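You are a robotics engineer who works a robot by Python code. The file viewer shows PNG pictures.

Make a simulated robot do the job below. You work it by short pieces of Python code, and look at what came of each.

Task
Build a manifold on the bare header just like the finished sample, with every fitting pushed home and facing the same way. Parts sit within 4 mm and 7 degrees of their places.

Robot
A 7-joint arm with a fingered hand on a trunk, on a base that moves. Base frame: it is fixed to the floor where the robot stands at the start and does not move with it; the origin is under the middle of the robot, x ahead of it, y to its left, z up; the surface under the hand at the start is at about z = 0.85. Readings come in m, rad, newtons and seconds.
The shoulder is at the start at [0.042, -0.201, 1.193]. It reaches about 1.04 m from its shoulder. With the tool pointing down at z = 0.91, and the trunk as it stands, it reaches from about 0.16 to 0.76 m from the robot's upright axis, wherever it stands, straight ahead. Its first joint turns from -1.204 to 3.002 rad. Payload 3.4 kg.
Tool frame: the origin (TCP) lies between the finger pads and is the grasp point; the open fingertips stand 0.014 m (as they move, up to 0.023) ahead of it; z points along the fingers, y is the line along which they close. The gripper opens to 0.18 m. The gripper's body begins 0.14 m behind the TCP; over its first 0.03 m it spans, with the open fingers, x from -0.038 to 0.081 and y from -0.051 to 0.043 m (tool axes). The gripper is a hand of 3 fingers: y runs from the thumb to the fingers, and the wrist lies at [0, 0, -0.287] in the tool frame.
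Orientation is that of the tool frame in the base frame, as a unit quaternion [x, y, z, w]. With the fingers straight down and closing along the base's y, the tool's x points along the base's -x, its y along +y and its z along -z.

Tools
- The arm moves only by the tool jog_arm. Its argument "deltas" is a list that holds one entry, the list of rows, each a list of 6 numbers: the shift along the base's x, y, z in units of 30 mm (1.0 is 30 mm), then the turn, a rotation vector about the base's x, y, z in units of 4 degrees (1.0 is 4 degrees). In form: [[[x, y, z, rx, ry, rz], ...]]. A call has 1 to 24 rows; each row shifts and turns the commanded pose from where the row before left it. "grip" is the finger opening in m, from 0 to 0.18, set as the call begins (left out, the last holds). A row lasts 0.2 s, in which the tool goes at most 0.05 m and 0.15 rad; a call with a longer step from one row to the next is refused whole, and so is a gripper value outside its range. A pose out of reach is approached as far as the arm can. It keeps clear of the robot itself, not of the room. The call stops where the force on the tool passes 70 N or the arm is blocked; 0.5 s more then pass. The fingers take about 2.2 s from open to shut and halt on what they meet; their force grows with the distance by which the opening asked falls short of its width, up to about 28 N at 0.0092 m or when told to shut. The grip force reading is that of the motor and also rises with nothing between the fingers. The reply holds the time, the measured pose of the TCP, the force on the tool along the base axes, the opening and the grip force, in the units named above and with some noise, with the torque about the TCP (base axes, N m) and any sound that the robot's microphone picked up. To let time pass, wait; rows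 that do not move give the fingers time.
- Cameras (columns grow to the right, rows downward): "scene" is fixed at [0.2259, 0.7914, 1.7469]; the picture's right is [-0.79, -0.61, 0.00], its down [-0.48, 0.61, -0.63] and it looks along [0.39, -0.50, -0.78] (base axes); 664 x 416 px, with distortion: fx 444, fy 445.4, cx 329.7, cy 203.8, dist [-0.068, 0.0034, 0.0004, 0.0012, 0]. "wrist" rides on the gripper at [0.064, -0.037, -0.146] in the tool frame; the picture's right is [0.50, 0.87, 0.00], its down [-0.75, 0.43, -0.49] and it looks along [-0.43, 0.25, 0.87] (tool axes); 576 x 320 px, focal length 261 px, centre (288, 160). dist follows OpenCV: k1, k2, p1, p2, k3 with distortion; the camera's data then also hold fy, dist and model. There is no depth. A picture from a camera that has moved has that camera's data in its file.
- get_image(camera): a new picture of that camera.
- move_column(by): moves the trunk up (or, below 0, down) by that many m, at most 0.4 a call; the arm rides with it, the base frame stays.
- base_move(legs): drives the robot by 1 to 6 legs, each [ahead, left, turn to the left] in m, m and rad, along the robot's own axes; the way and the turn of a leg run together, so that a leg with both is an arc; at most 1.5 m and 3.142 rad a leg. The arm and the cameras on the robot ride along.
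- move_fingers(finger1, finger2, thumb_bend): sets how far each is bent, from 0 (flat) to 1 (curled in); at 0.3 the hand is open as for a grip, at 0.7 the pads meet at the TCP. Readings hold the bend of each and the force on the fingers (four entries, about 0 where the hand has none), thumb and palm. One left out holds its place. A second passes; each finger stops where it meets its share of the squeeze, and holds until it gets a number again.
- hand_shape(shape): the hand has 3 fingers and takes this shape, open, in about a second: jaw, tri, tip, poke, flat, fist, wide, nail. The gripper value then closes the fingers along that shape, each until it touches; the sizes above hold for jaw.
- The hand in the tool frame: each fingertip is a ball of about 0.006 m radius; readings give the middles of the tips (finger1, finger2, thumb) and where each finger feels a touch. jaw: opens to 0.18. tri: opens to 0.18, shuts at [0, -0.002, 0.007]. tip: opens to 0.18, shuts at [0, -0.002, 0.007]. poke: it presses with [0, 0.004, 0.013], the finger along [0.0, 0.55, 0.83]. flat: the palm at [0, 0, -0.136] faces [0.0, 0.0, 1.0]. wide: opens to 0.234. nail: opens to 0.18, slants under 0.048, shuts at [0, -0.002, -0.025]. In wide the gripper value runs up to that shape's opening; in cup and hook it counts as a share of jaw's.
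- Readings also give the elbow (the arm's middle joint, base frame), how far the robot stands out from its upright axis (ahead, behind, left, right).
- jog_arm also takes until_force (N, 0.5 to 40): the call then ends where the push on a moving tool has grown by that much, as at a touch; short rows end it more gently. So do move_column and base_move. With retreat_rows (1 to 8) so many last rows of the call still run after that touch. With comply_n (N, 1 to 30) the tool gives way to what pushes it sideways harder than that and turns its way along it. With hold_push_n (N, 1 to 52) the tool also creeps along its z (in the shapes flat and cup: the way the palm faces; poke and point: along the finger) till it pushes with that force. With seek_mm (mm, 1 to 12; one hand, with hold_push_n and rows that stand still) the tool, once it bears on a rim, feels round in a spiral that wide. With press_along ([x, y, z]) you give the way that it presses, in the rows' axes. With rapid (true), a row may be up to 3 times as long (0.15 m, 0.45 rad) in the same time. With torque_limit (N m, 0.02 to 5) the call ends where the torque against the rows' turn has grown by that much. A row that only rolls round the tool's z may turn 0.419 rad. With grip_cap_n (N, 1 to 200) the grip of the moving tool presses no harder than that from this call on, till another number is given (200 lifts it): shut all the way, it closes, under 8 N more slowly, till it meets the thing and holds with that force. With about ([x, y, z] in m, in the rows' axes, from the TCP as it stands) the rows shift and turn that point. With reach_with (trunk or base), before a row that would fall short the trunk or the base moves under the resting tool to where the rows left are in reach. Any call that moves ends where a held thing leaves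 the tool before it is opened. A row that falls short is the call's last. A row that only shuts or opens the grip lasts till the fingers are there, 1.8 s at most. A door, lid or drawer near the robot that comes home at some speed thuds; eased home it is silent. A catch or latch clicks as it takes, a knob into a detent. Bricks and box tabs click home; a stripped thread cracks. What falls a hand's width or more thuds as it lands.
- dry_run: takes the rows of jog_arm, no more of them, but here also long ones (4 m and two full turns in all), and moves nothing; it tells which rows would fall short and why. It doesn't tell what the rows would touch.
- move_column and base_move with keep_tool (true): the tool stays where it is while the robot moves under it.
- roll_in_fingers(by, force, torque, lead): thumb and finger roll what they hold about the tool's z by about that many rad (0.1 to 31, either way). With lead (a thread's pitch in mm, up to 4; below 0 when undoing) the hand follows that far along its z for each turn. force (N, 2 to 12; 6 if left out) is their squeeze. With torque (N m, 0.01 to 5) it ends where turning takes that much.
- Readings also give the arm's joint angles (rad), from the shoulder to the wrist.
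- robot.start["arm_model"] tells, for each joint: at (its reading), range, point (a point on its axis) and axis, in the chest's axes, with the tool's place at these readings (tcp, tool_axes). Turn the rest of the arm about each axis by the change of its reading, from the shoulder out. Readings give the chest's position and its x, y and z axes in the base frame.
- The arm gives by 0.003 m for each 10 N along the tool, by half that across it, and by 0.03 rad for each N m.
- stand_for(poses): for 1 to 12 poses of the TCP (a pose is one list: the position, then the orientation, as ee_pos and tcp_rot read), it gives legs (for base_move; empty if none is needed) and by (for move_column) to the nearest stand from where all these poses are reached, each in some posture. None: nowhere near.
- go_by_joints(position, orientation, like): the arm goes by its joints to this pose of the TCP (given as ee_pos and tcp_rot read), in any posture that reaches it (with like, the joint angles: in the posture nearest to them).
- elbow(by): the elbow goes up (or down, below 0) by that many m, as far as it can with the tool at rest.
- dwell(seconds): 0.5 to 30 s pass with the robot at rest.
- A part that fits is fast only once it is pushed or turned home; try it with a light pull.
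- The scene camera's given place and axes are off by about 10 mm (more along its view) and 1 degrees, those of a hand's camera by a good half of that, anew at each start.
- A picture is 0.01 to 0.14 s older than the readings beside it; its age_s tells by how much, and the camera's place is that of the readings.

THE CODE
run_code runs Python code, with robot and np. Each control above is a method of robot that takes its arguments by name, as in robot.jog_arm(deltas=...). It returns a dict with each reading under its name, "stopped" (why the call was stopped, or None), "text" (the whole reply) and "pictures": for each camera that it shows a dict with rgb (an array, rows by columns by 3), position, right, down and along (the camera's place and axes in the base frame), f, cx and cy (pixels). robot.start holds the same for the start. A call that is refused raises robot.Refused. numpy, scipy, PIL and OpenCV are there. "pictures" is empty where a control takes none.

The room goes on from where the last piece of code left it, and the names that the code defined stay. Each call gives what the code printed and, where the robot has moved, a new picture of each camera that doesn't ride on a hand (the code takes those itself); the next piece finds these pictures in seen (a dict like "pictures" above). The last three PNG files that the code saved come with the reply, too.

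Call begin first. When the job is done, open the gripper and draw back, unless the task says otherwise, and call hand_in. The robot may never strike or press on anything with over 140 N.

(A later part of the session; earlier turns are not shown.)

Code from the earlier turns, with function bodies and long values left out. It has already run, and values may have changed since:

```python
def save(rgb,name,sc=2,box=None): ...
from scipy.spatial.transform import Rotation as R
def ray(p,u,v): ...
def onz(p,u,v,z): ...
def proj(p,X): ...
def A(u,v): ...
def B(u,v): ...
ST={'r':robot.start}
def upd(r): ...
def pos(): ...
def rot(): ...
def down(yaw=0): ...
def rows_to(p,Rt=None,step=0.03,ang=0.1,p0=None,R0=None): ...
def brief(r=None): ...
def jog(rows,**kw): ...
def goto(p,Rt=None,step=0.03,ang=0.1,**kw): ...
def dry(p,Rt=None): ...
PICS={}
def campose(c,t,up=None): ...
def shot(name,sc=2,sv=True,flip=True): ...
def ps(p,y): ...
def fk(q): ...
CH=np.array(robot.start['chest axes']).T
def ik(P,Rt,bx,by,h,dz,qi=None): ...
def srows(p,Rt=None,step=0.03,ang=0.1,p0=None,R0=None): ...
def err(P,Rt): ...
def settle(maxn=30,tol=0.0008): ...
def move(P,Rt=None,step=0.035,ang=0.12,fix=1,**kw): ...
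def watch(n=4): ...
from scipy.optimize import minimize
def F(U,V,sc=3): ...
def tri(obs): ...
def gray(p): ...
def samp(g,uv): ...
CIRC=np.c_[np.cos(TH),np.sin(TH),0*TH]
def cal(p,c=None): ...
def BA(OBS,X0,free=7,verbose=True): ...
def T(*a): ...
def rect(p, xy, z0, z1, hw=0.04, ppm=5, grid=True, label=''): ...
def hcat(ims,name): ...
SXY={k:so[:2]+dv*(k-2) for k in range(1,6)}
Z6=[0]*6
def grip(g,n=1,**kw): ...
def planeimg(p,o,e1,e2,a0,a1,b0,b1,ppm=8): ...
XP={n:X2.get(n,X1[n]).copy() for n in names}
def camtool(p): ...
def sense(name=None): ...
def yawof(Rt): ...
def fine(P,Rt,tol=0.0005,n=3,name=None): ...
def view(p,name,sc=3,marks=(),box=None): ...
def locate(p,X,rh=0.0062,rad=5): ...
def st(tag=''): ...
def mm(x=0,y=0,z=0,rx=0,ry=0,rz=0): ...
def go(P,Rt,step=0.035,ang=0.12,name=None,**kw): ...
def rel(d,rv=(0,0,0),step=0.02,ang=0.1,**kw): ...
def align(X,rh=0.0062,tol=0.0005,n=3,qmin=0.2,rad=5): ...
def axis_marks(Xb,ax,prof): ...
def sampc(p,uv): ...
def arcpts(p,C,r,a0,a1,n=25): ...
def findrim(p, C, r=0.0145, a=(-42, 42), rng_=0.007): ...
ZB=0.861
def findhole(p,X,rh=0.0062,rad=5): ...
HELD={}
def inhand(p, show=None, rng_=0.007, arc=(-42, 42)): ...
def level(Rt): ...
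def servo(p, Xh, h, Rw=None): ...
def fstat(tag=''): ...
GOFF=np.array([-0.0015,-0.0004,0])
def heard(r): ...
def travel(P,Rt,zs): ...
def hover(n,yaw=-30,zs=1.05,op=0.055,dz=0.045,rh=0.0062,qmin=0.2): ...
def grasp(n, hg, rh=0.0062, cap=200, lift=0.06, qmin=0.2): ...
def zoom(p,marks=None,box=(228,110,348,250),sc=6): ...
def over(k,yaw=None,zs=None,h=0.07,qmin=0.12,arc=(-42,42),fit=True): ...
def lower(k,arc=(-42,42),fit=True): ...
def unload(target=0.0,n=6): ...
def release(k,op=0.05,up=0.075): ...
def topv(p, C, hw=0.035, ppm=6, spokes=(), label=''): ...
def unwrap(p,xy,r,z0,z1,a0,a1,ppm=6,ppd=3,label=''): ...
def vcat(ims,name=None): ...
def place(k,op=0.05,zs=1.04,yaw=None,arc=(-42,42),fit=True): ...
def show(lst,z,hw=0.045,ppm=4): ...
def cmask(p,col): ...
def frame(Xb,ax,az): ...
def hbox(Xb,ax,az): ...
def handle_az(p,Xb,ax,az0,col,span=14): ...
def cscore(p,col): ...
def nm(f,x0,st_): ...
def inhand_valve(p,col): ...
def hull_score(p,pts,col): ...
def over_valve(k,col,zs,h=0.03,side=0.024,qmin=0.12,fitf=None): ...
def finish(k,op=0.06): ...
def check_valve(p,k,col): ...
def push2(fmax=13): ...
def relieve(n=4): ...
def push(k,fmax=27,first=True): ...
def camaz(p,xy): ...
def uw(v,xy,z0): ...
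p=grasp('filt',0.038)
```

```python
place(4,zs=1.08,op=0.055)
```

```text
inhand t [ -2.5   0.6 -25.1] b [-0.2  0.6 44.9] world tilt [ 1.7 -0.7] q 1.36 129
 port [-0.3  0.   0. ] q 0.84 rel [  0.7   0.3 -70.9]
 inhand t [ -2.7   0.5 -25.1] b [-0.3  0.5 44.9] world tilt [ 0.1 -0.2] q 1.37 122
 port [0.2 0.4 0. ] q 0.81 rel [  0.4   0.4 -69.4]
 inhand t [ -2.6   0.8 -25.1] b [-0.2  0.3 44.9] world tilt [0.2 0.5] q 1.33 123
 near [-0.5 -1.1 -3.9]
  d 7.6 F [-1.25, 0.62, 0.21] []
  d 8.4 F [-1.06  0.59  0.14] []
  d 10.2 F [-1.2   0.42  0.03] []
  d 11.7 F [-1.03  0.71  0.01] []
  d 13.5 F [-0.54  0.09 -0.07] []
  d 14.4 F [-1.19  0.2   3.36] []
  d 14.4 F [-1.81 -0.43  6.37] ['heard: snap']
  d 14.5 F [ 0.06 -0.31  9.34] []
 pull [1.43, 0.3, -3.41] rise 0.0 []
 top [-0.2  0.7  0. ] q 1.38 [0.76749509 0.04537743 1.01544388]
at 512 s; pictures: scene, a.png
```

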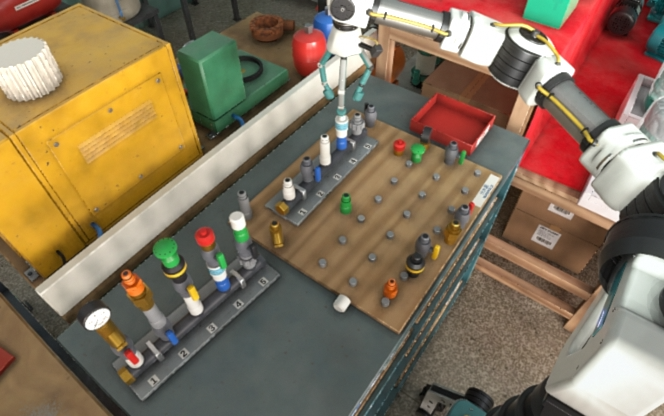

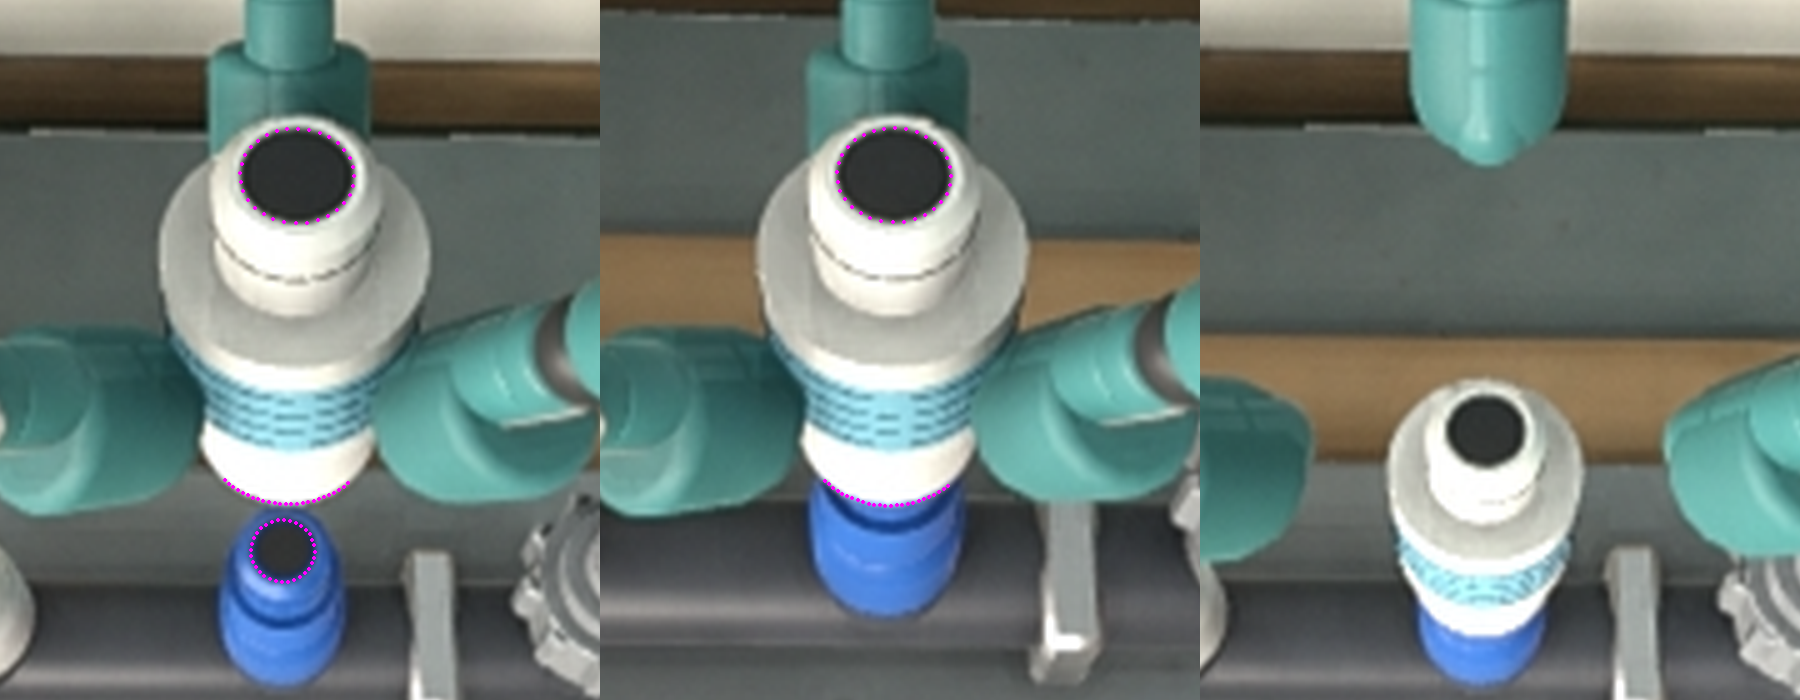

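```python
p=go([0.6,0.1,1.11],down(-30))
for n,y in [('vblack',-2),('vred',52),('riser',-30),('vyellow',-32),('hex',-30),('reg',-30),('orange',-30),('Y',-70),('vgreen',-28)]:
    P=np.r_[XP[n][:2],1.10]; rows=rows_to(P,down(y),0.1,0.3)+rows_to(np.r_[P[:2],0.90],down(y),0.05,0.3,P,down(y))
    print(n,robot.dry_run(deltas=[[list(map(float,x)) for x in rows]])['text'].split('\n')[0])
print(ST['r']['chest position'],ST['r']['trunk travel left (down, up)'])
```

```text
vblack would fall short: row 3, 4, 5, 6, 7, 8 (row 3: the arm is stretched; short by 0.03 m and 0.052 rad; the last pose is in reach with the trunk moved by -0.1 m; with reach_with the robot looks for a place from which the rows are in reach)
vred would fall short: row 6, 7, 8, 9, 10 (row 6: joint 4 at its end (1 is at the shoulder); short by 0.02 m and 0.0 rad; another posture of the arm reaches the last pose; with reach_with the robot looks for a place from which the rows are in reach)
riser would fall short: row 4, 5, 6, 7, 8, 9 (row 4: the arm is stretched; short by 0.064 m and 0.0 rad; the last pose is in reach with the trunk moved by -0.2 m; with reach_with the robot looks for a place from which the rows are in reach)
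vyellow every row is in reach
hex would fall short: row 3, 4, 5, 6, 7, 8 (row 3: joint 4 at its end (1 is at the shoulder); short by 0.008 m and 0.0 rad; another posture of the arm reaches the last pose; with reach_with the robot looks for a place from which the rows are in reach)
reg every row is in reach
orange every row is in reach
Y every row is in reach
vgreen every row is in reach
[0.0458, 0.3484, 1.2674] [-0.342, 0.2]
at 514 s; pictures: scene
```

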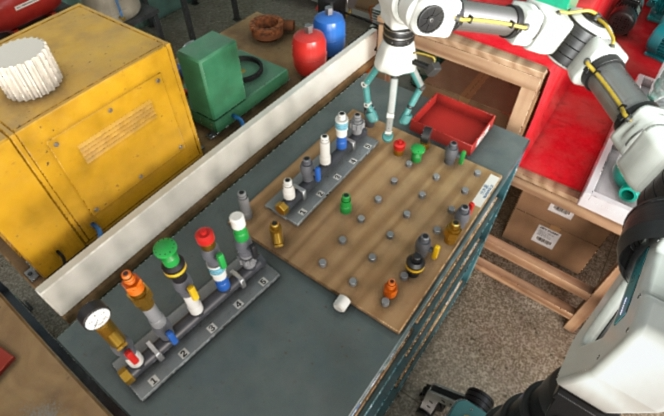

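```python
grip(0.062)
X=XP['reg']; Rt=down(-48)
p=travel(np.r_[(X-Rt.apply(GOFF))[:2],X[2]+0.05],Rt,1.05); p=sense('hreg')
view(p,'a',5,axis_marks(np.r_[X[:2],ZB],[0,0,1],[(0.069,0.0066),(0.044,0.0207)]),(138,100,438,290))
```

```text
at 521 s; pictures: scene, a.png
```

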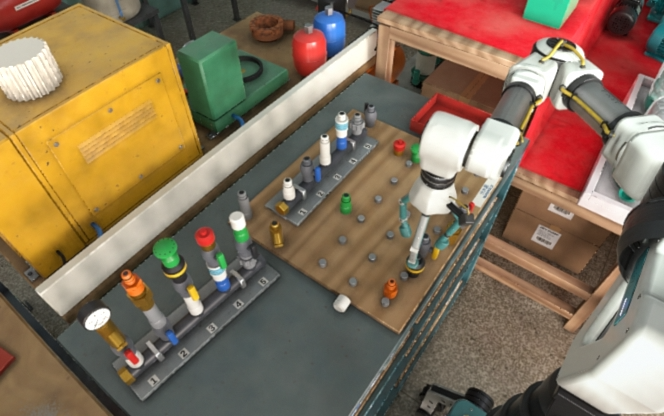

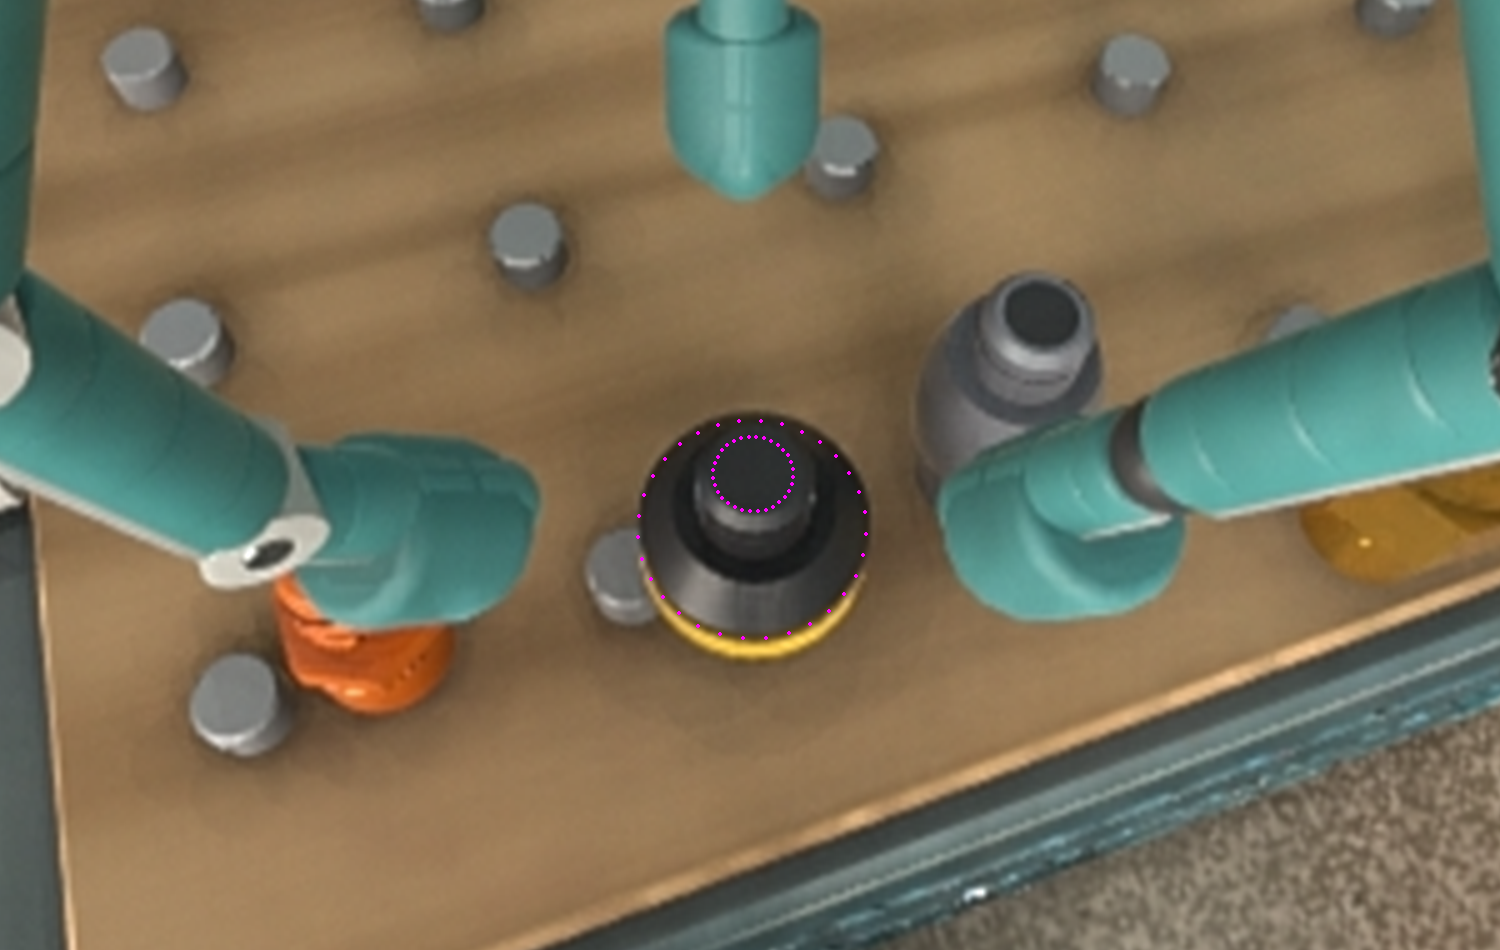

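```python
def fitcirc(p,C,circs,rng_=0.004):
    # C: axis point at height 0; circs: (h, r, a0, a1) arcs counted from the side facing the camera
    def sc(d):
        t=[]
        for h,r,a0,a1 in circs:
            c=C+np.r_[d,h]; di=sampc(p,proj(p,arcpts(p,c,r-0.0007,a0,a1)))-sampc(p,proj(p,arcpts(p,c,r+0.0007,a0,a1)))
            t.append(np.sqrt(np.linalg.norm(di,axis=1)).mean())
        return -np.mean(t)
    g=np.arange(-rng_,rng_+1e-6,0.0008)
    best=min((sc(np.array([x,y])),x,y) for x in g for y in g)
    s_=minimize(sc,best[1:],method='Nelder-Mead',options=dict(xatol=2e-5,fatol=1e-4,initial_simplex=np.array(best[1:])+np.array([[0,0],[4e-4,0],[0,4e-4]])))
    return C+np.r_[s_.x,0],s_.fun**2
CIRCS={'reg':[(0.044-0.069,0.0207,-50,50),(0.049-0.069,0.0205,95,130),(0.049-0.069,0.0205,-130,-95)]}
_locate0=locate
MODE=[None]
def locate(p,X,rh=0.0062,rad=5):
    if isinstance(rh,str):
        C,q=fitcirc(p,np.array(X),CIRCS[rh]); return C,q/100
    return _locate0(p,X,rh,rad)
Xn=align(XP['reg'],rh='reg',tol=0.0007); XP['reg']=Xn
p=grasp('reg',0.040,rh='reg'); i1=zoom(p,[],box=(218,100,358,250))
PARK=np.array([0.553,0.235])
p=travel(np.r_[PARK,1.0],down(-30),1.0)
i2=view(p,None,3,[np.r_[PARK,ZB]+CIRC*0.0145],(138,40,438,320))
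hcat([i1,i2],'a.png')
```

```text
align [-0.4 -1.3] q 0.73
 align [0.7 0.2] q 0.74
 align [-0.1  0.4] q 0.75
 down [-0.2 -0.1 21.7] q 0.82 tcp z 0.9075 0.9069
 grip 0.0385 [18.2, 19.7, 0.1, 0.0, 20.9, 0.0] [[0.0174, 0.0106, 0.0065], [-0.0178, 0.0116, 0.0071], [-0.0009, -0.0202, 0.0059]] [0.07, -0.18, -0.12]
 lifted [410.1 250.8 967.1] F [0.8, 0.0, -0.6] T [-0.05, 0.03, 0.01] op 0.0385 None []
at 534 s; pictures: scene, a.png
```

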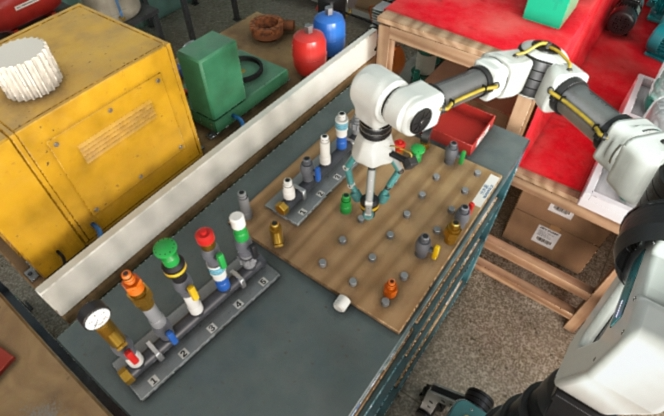

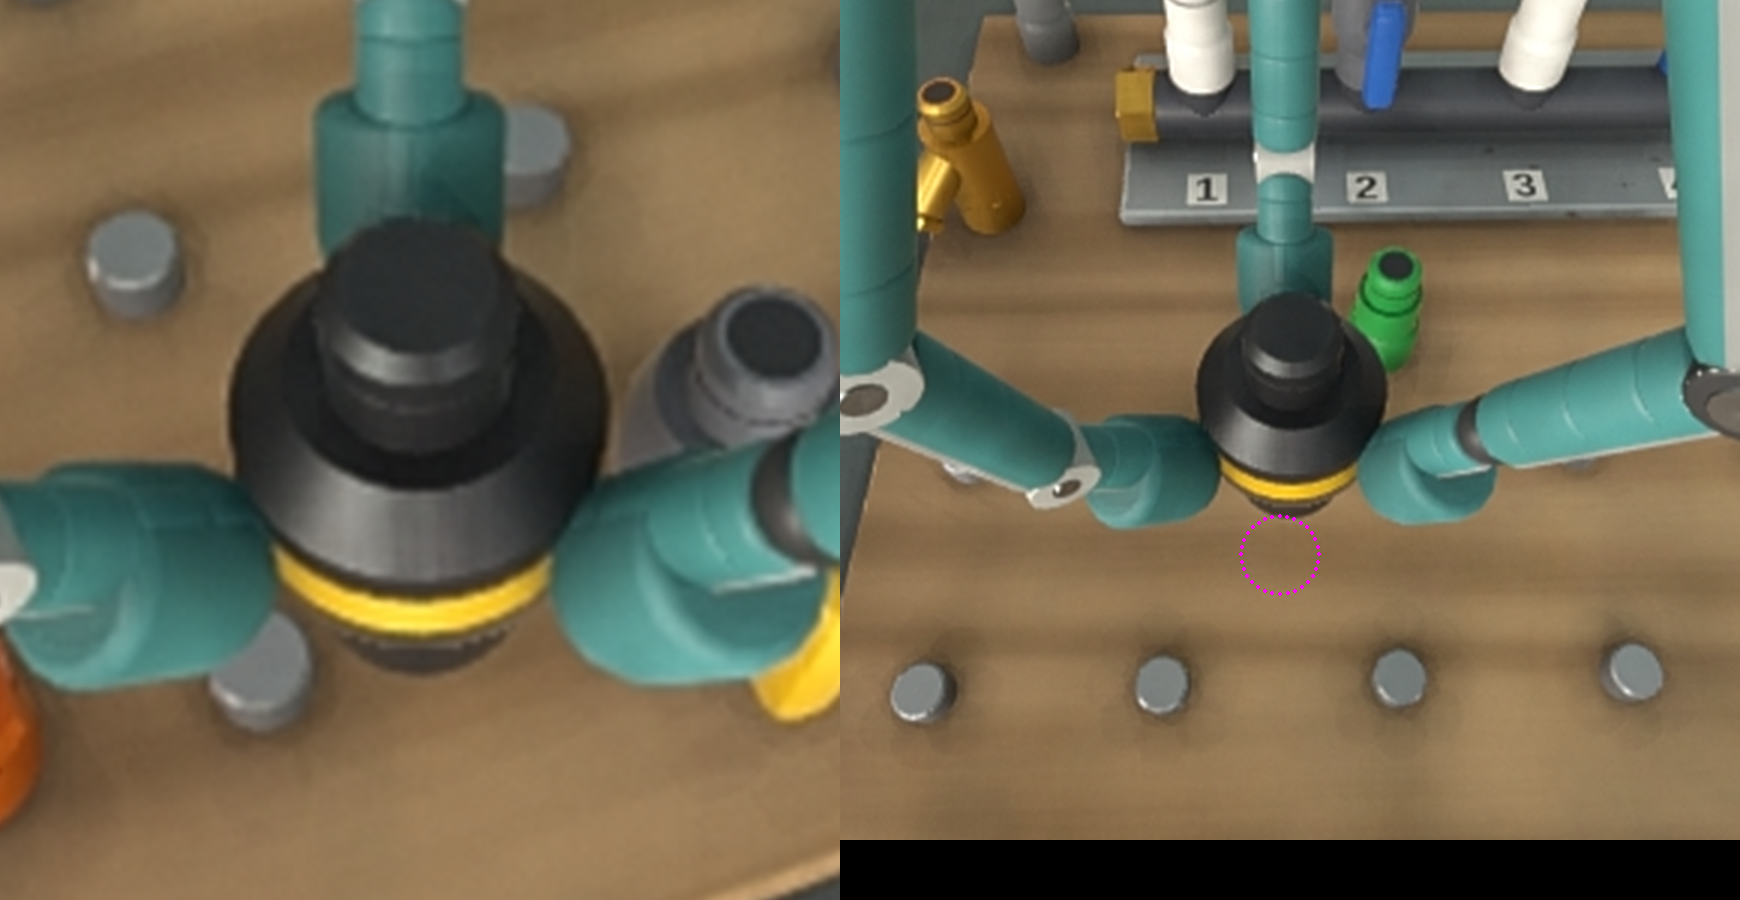

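```python
def setdown(op=0.06,up=0.07):
    p=sense(); zb=(p['tcp']+p['tcprot'].apply(HELD['b']))[2]
    rel([0,0,ZB+0.006-zb],step=0.015); r=jog([mm(0,0,-1)]*14+[Z6]*3,until_force=2); jog([Z6]*3); fstat(' set')
    if not r['stopped']: raise RuntimeError('no touch')
    p=sense(); X=p['tcp']+p['tcprot'].apply(HELD['b']); grip(op); rel([0,0,up],step=0.015)
    return X
X=setdown(0.062); XP['reg']=np.r_[X[:2],ZB+0.069]; p=sense(); XP['reg'],q=locate(p,XP['reg'],'reg'); print(XP['reg'],q)
def valve_az(p,X,az0,col):
    Xn,q=locate(p,X); Xb=np.r_[Xn[:2],ZB]
    b=min((nm(lambda x:-hull_score(p,hbox(Xb,[0,0,1],x[0]),col),[az0+d],[1.5]) for d in (-8,-4,0,4,8)),key=lambda s:s.fun)
    print(' handle az %.1f q %.2f'%(b.x[0],-b.fun)); return b.x[0],[hbox(Xb,[0,0,1],b.x[0])]
Xn=hover('vyellow',yaw=-32,op=0.056,zs=1.0)
p=sense('hv'); az,mk=valve_az(p,Xn,178,'yellow')
view(p,'a',5,mk,(168,110,408,290))
```

```text
STOPPED stopped in row 10: the force on the tool changed by as much as was asked; the commanded pose now lies on the row's line, as far along as the tool got
 set [552.  233.9 906.3] F [-0.38, -0.05, 0.76] T [0.02, 0.01, 0.01] op 0.0382 None []
[0.55193445 0.23173758 0.93      ] 0.7958428360671042
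 align [0.6 0. ] q 0.63
vyellow moved by [0.2 0.3 0. ]
 handle az 181.0 q 0.79
at 550 s; pictures: scene, a.png
```

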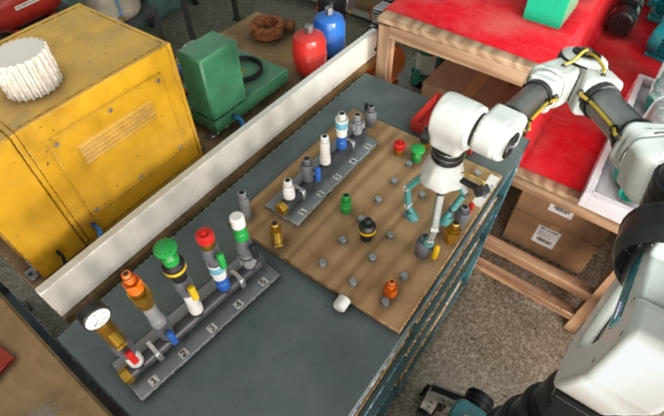

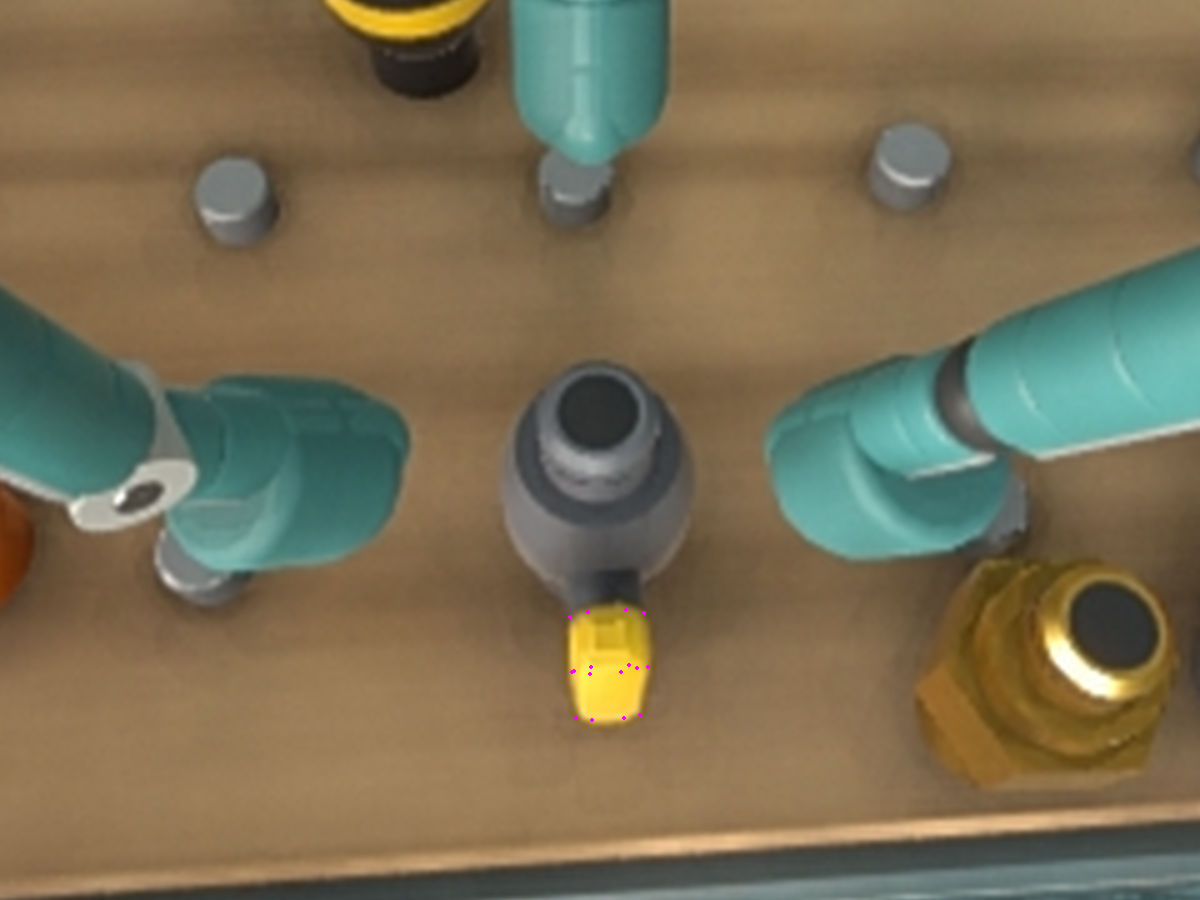

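```python
grip(0.048)
p=grasp('vyellow',0.036); HELD['daz']=az-yawof(p['tcprot']); inhand_valve(p,'yellow'); i1=zoom(p,box=(228,100,348,280),sc=5)
i2=over_valve(3,'yellow',1.10)
hcat([i1,i2,zoom(HELD['p'],box=(228,100,348,280),sc=5)],'a.png')
```

```text
down [ 0.7  0.7 26. ] q 0.61 tcp z 0.905 0.9032
 grip 0.0328 [17.8, 18.7, 0.0, 0.0, 19.7, 0.0] [[0.0141, 0.0073, 0.0067], [-0.0159, 0.0106, 0.0069], [-0.001, -0.0173, 0.0065]] [-0.22, 0.25, -0.33]
 lifted [421.7 195.  963.7] F [0.0, -0.6, -0.6] T [0.01, 0.02, -0.04] op 0.0323 None []
 inhand t [ -1.9   1.2 -26.8] b [-1.8 -1.  43.1] world tilt [1.2 1.2] az 181.7 daz 213.8 q 0.59 0.78
 inhand t [ -2.   -0.1 -26.9] b [-0.8 -0.2 43.1] world tilt [ 0.6 -0.5] az 183.2 daz 215.7 q 0.64 0.87
 port [0.6 1.2 0. ] q 1.36
 inhand t [ -2.1  -0.7 -26.9] b [-1.5 -1.  43.1] world tilt [0.1 0.5] az 180.9 daz 214.8 q 0.69 0.84
 rel [  1.2   1.  -30.4]
at 566 s; pictures: scene, a.png
```

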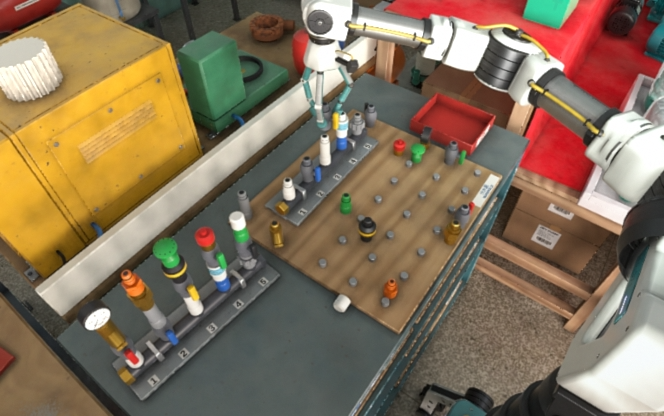

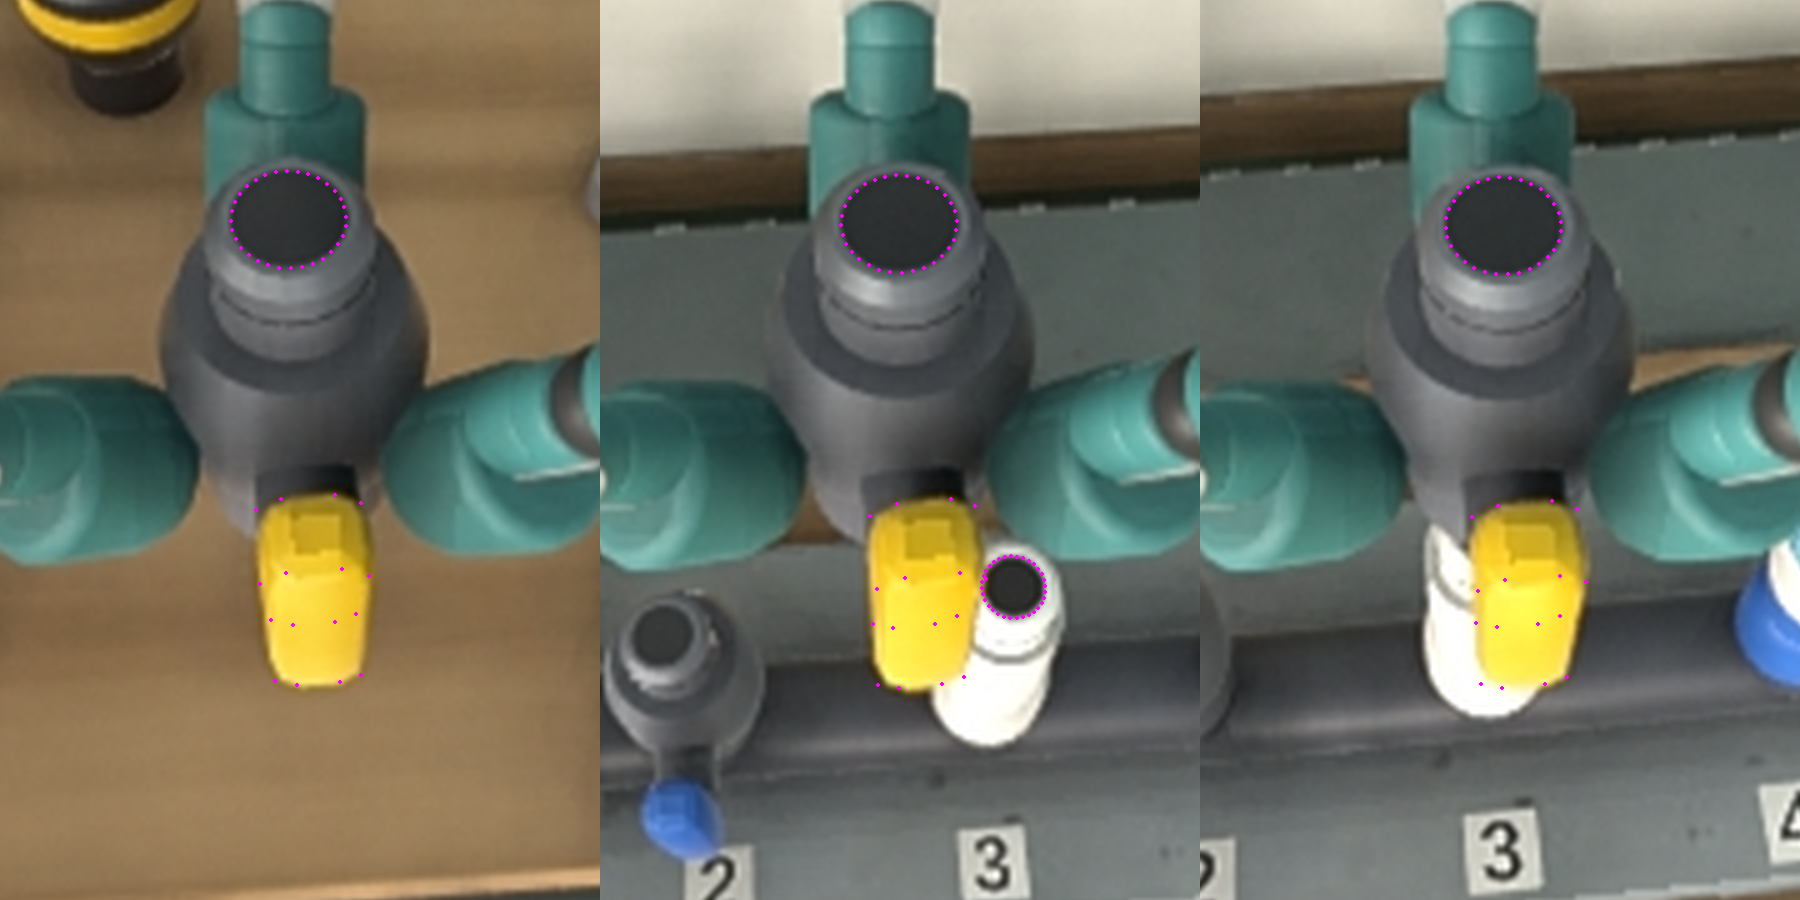

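```python
p=finish(3,op=0.055); check_valve(p,3,'yellow').save('a.png')
```

```text
near [-1.   1.6 -3.8]
  d 4.6 F [-1.15, -0.57, 2.47] []
  d 4.9 F [-1.52 -0.72  4.09] []
  d 7.6 F [-1.11 -1.    4.15] []
  d 8.8 F [-0.88 -0.65  5.41] []
  d 9.3 F [-1.32 -1.01  7.37] []
  d 10.5 F [-1.42 -0.81  9.26] []
  d 11.1 F [-1.78 -0.8  11.65] []
  d 12.2 F [-1.7  -1.6  13.55] []
  d 13.5 F [-1.08 -0.93 15.53] []
  d 15.6 F [-9.100e-01  1.000e-02  1.287e+01] ['heard: snap']
  d 15.8 F [-1.09 -0.86 15.38] []
 pull [0.71, 0.8, -2.15] rise -0.8 []
 top [1.7 1.2 0. ] q 0.74 [0.76567654 0.12035538 1.04744388]
handle az [181.4453125] -0.8430495941704437
at 608 s; pictures: scene, a.png
```

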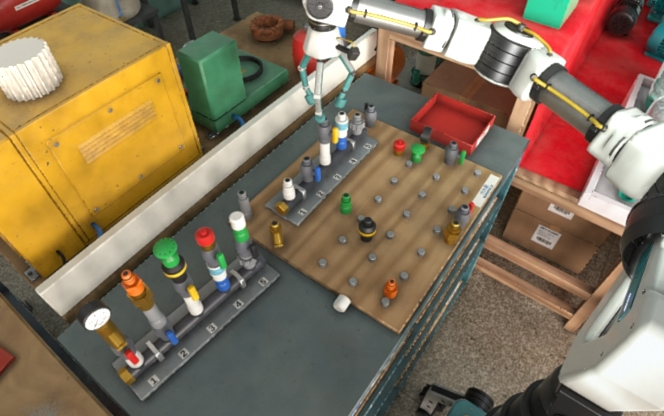

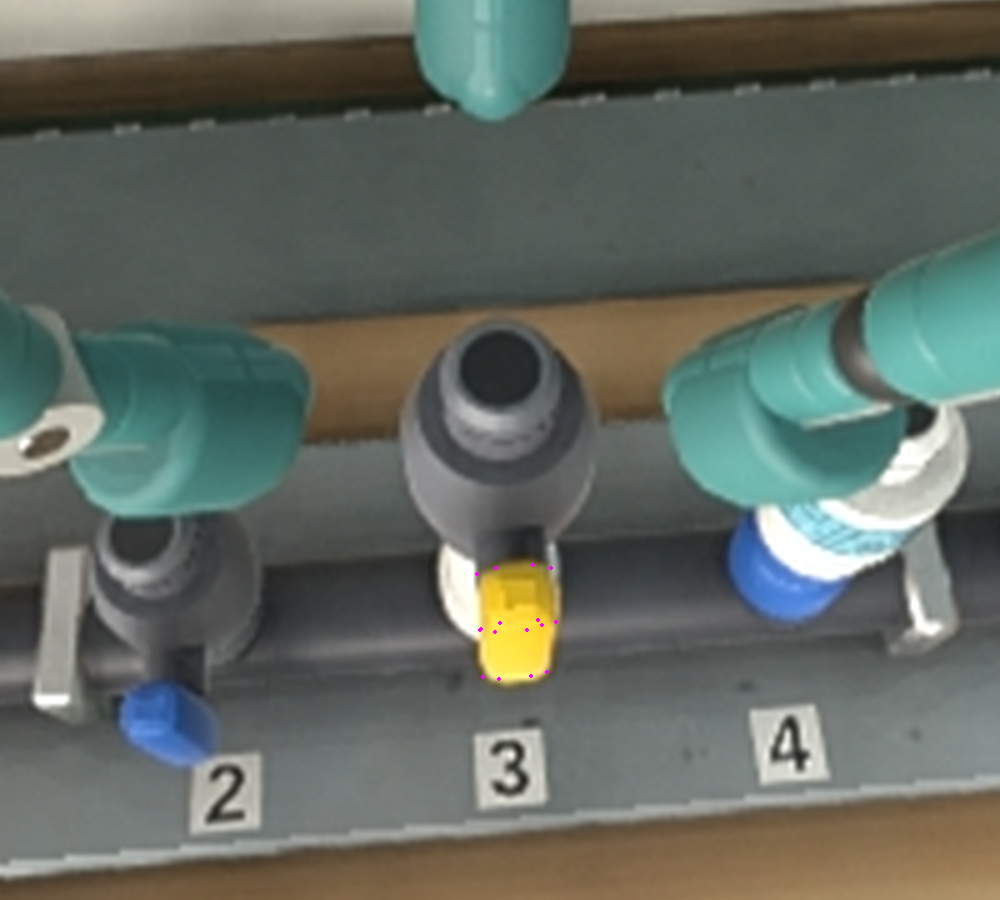

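```python
def xz_tri(obs):
    Am=[];b=[]
    for v,U,V,sc in obs:
        o,d=ray(cal(PICS[v]),*F(U,V,sc)); n=np.array([-d[2],d[0]]); n/=np.linalg.norm(n); Am.append(n); b.append(n@o[[0,2]])
    return np.linalg.lstsq(np.array(Am),np.array(b),rcond=None)[0]
print('wall lower edge',xz_tri([('s3',1120,592,3),('b1',780,58,3),('s1',1300,448,3)]),'top',xz_tri([('s3',1120,466,3),('s1',1300,336,3)]))
p=go([0.62,0.25,1.12],down(-30))
r=upd(robot.move_column(by=-0.12,keep_tool=True)); print(r['text']); print(settle())
def reach(n,y,ztop,zlow):
    P=np.r_[XP[n][:2],ztop]; rows=rows_to(P,down(y),0.1,0.3)+rows_to(np.r_[P[:2],zlow],down(y),0.05,0.3,P,down(y))
    print(n,robot.dry_run(deltas=[[list(map(float,x)) for x in rows]])['text'].split('\n')[0])
reach('riser',-30,1.02,0.92); reach('vblack',-2,1.02,0.90)
```

```text
wall lower edge [1.02312005 0.82620105] top [0.96988279 0.95755181]
t: 614.1
ee_pos: [0.6199, 0.2492, 1.1228]
tcp_rot: [0.259, 0.966, -0.001, 0.001]
wrist_force: [-0.5, 0.2, -0.7]
ft_torque: [-0.04, 0.02, 0.02]
opening: 0.0537
gripper_force: 0.1
shape: jaw
bend: [0.58, 0.58, 0.58]
finger forces: [0.1, 0.0, 0.0, 0.0, 0.0, 0.0]
fingertips: [[0.0297, 0.0171, 0.0078], [-0.0293, 0.017, 0.0084], [0.0002, -0.0344, 0.0069]]
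joint angles: [2.018, 0.539, -1.33, 1.665, 1.909, -1.941, 0.175]
elbow: [0.411, -0.0177, 1.2726]
trunk travel left (down, up): [-0.257, 0.285]
robot x, y, heading: [0.0332, 0.3555, -0.007]
stands out: [0.661, 0.283, 0.269, 0.453]
chest position: [0.0722, 0.3496, 1.1536]
chest axes: [[0.9933, -0.0022, -0.1152], [0.0026, 1.0, 0.0034], [0.1152, -0.0037, 0.9933]]
2
riser would fall short: row 3, 4, 5 (row 3: the arm is stretched; short by 0.042 m and 0.0 rad; the last pose is in reach with the trunk moved by -0.1 m; with reach_with the robot looks for a place from which the rows are in reach)
vblack would fall short: row 5 (row 5: the arm is stretched; short by 0.011 m and 0.017 rad; another posture of the arm reaches the last pose; with reach_with the robot looks for a place from which the rows are in reach)
at 616 s; pictures: scene
```

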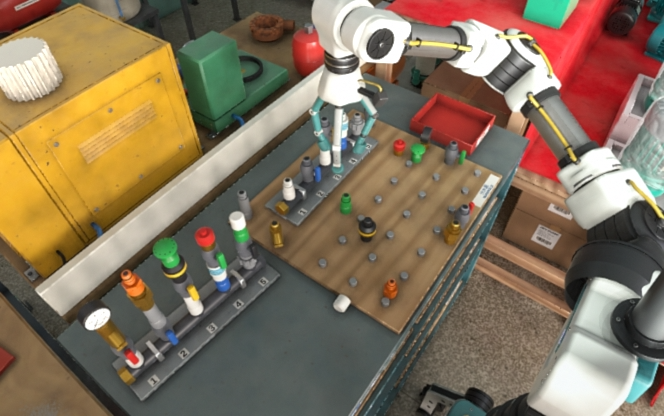

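```python
p=cal(PICS['b6'])
for n,U,V,z in [('edge',800,843,0.85),('cab floor',800,884,0.0),('cab floor',500,888,0.0),('caster',690,948,0.06),('caster',975,948,0.06)]: print(n,onz(p,*F(U,V),z).round(3))
p=cal(PICS['b5'])
for n,U,V,z in [('edge',800,830,0.85),('cab floor',800,884,0.0),('caster',565,950,0.06),('caster',845,948,0.06)]: print(n,onz(p,*F(U,V),z).round(3))
print(robot.stand_for(poses=[ps([0.834,0.359,0.92],-30),ps([0.834,0.359,1.03],-30)])['text'])
for st_ in [(0.033,0.355),(0.033,0.5),(0.05,0.5)]:
  for cz,cx,tl in [(1.1536,0.039,0.115),(1.05,0.075,0.2)]:
    CHs=CH.copy(); CH=R.from_euler('y',tl).as_matrix()
    print(st_,cz,[ (round(ik([0.834,0.359,z],down(-30),st_[0]+cx-0.022,st_[1],0,cz-1.193)[0]*1000),ik([0.834,0.359,z],down(-30),st_[0]+cx-0.022,st_[1],0,cz-1.193)[2][3].round(2)) for z in (0.92,1.0,1.05)]); CH=CHs
```

```text
edge [0.35  0.345 0.85 ]
cab floor [0.363 0.401 0.   ]
cab floor [0.359 0.818 0.   ]
caster [0.288 0.535 0.06 ]
caster [0.287 0.169 0.06 ]
edge [0.355 0.178 0.85 ]
cab floor [0.364 0.236 0.   ]
caster [0.286 0.531 0.06 ]
caster [0.289 0.171 0.06 ]
legs: [[0.0, 0.0, 1.571]]
by: 0.1
(0.033, 0.355) 1.1536 [(11, np.float64(0.36)), (16, np.float64(0.36)), (21, np.float64(0.36))]
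(0.033, 0.355) 1.05 [(1, np.float64(0.4)), (12, np.float64(0.36)), (21, np.float64(0.36))]
(0.033, 0.5) 1.1536 [(0, np.float64(0.57)), (3, np.float64(0.36)), (9, np.float64(0.36))]
(0.033, 0.5) 1.05 [(0, np.float64(0.86)), (0, np.float64(0.52)), (8, np.float64(0.36))]
(0.05, 0.5) 1.1536 [(0, np.float64(0.83)), (0, np.float64(0.69)), (0, np.float64(0.44))]
(0.05, 0.5) 1.05 [(0, np.float64(1.01)), (0, np.float64(0.79)), (0, np.float64(0.47))]
at 616 s; pictures: scene
```

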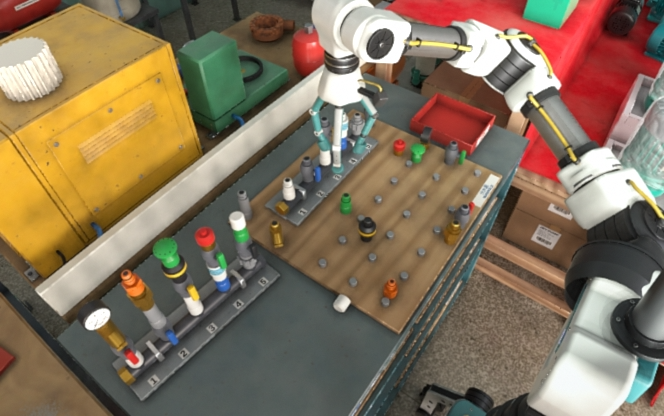

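```python
p=go([0.55,0.15,1.13],down(-30))
r=upd(robot.base_move(legs=[[0.025,0.12,0]],keep_tool=True)); print(r['text']); print(settle(40)); watch(2)
reach('riser',-30,1.05,0.92)
```

```text
t: 621.4
ee_pos: [0.5506, 0.1502, 1.1292]
tcp_rot: [0.26, 0.966, -0.001, -0.001]
wrist_force: [0.0, -0.6, 0.2]
ft_torque: [0.01, 0.0, -0.02]
opening: 0.0537
gripper_force: 0.1
shape: jaw
bend: [0.58, 0.58, 0.58]
finger forces: [0.0, 0.0, 0.0, 0.0, 0.0, 0.0]
fingertips: [[0.0297, 0.0171, 0.0078], [-0.0293, 0.017, 0.0084], [0.0002, -0.0344, 0.0069]]
joint angles: [2.313, 1.077, -1.573, 1.943, 2.068, -1.965, -0.086]
elbow: [0.284, -0.0526, 1.2726]
trunk travel left (down, up): [-0.256, 0.286]
robot x, y, heading: [0.0627, 0.474, -0.005]
stands out: [0.567, 0.28, 0.265, 0.604]
chest position: [0.1003, 0.4661, 1.1493]
chest axes: [[0.9928, -0.0019, -0.1194], [0.0026, 1.0, 0.0052], [0.1194, -0.0054, 0.9928]]
2
  623.5 [0.5504, 0.1501, 1.1289] [0.26, 0.966, -0.002, -0.001] [0.1002, 0.4662, 1.1493] [0.1193, -0.0054, 0.9928] [0.0627, 0.4739, -0.005]
  624.0 [0.5504, 0.1501, 1.1289] [0.26, 0.966, -0.002, -0.001] [0.1002, 0.4661, 1.1493] [0.1193, -0.0054, 0.9928] [0.0627, 0.4739, -0.005]
riser every row is in reach
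at 624 s; pictures: scene
```

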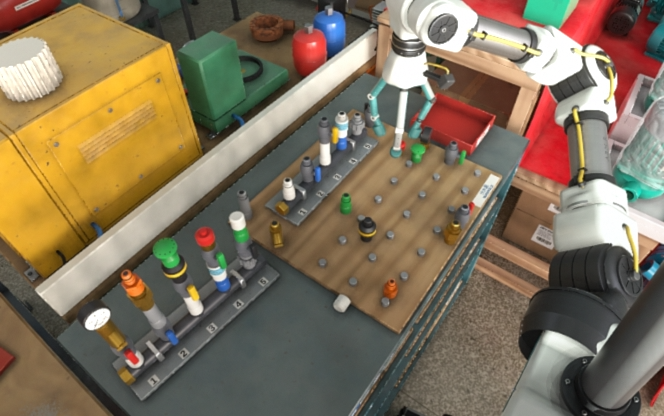

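```python
p=go([0.68,0.30,1.07],down(-30))
hover('riser',zs=1.04,op=0.05)
p=grasp('riser',0.052); inhand(p); zoom(p,box=(228,80,348,250)).save('b.png'); print(ST['r']['joint angles'])
```

```text
align [-2.4 -0.3] q 0.74
 align [0.5 0.5] q 0.78
 align [-0.8  0.1] q 0.74
riser moved by [-0.7  0.1  0. ]
 down [ 1.1 -0.3 27.8] q 0.84 tcp z 0.9197 0.9189
 grip 0.0198 [17.5, 18.9, 0.0, 0.0, 19.7, 0.0] [[0.0107, 0.0071, 0.0069], [-0.01, 0.0069, 0.0071], [0.0001, -0.0117, 0.007]] [-0.28, 0.67, -0.13]
 lifted [833.6 360.5 979.3] F [-0.1, -0.1, 0.7] T [-0.02, 0.02, 0.01] op 0.0198 None []
 inhand t [ -2.7   2.  -27.9] b [ 0.9 -1.4 58.6] world tilt [2.8 0.6] q 0.88 47
[1.892, 0.215, -1.67, 0.892, 1.758, -1.651, -0.375]
at 644 s; pictures: scene, b.png
```

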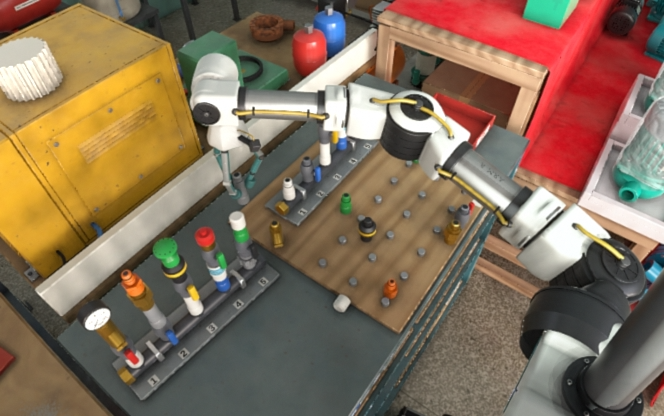

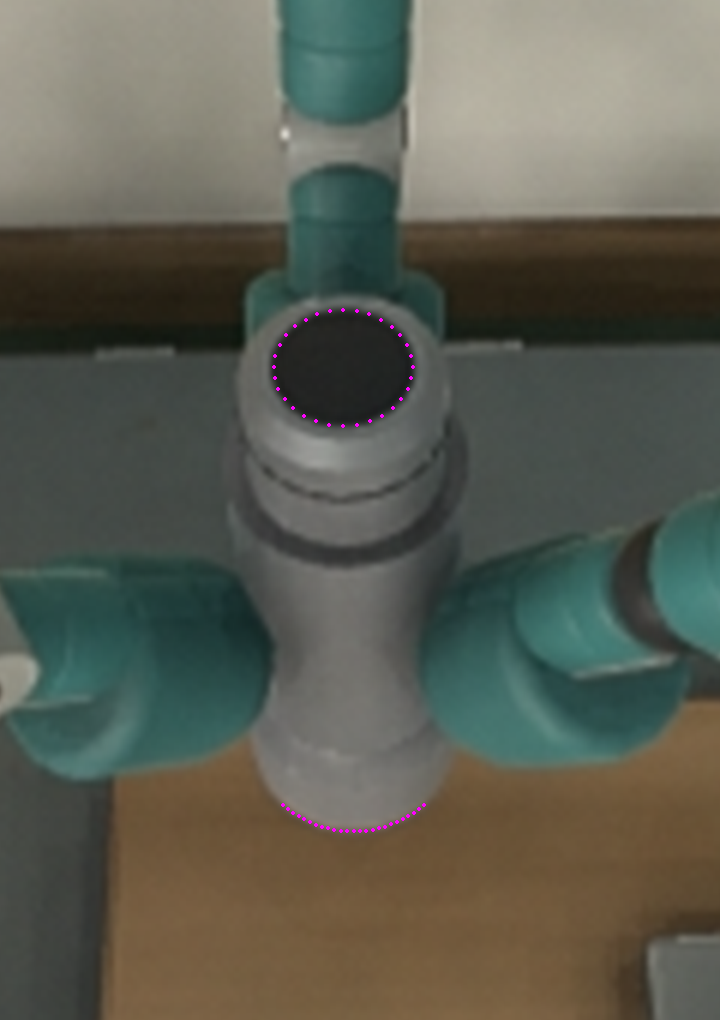

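```python
place(2,zs=1.055); print(ST['r']['joint angles'])
```

```text
inhand t [ -3.6   0.9 -27.9] b [ 1.8 -1.  58.6] world tilt [ 3.4 -0.4] q 0.89 72
 port [-0.6  1.2  0. ] q 0.76 rel [ -0.1   1.9 -68.9]
 inhand t [ -3.5   1.  -27.9] b [ 2.  -1.1 58.6] world tilt [ 0.2 -0.3] q 0.88 57
 port [-0.4  1.8  0. ] q 0.69 rel [  0.5  -0.7 -70.7]
 inhand t [ -3.5   1.  -27.9] b [ 2.3 -1.2 58.5] world tilt [0.2 0.1] q 0.87 73
 near [-0.6  0.3 -4.4]
  d 5.4 F [-0.1, -0.13, -0.2] []
  d 7.7 F [-0.01 -0.24 -0.06] []
  d 10.0 F [-0.15 -0.35 -0.05] []
  d 11.8 F [-0.57 -0.61  0.09] []
  d 13.9 F [-0.09 -0.2  -0.01] []
  d 15.2 F [ 0.58 -0.97  1.63] []
  d 15.0 F [ 0.92 -0.76  4.28] ['heard: snap']
  d 15.2 F [ 0.98 -1.37  6.37] []
  d 15.4 F [ 1.81 -1.24  9.6 ] []
 pull [0.54, -0.74, -2.39] rise 0.2 []
 top [0.1 2.3 0. ] q 0.82 [0.76385799 0.19533333 1.04494388]
[2.004, 0.654, -1.562, 1.328, 1.728, -1.792, -0.38]
at 687 s; pictures: scene, a.png
```

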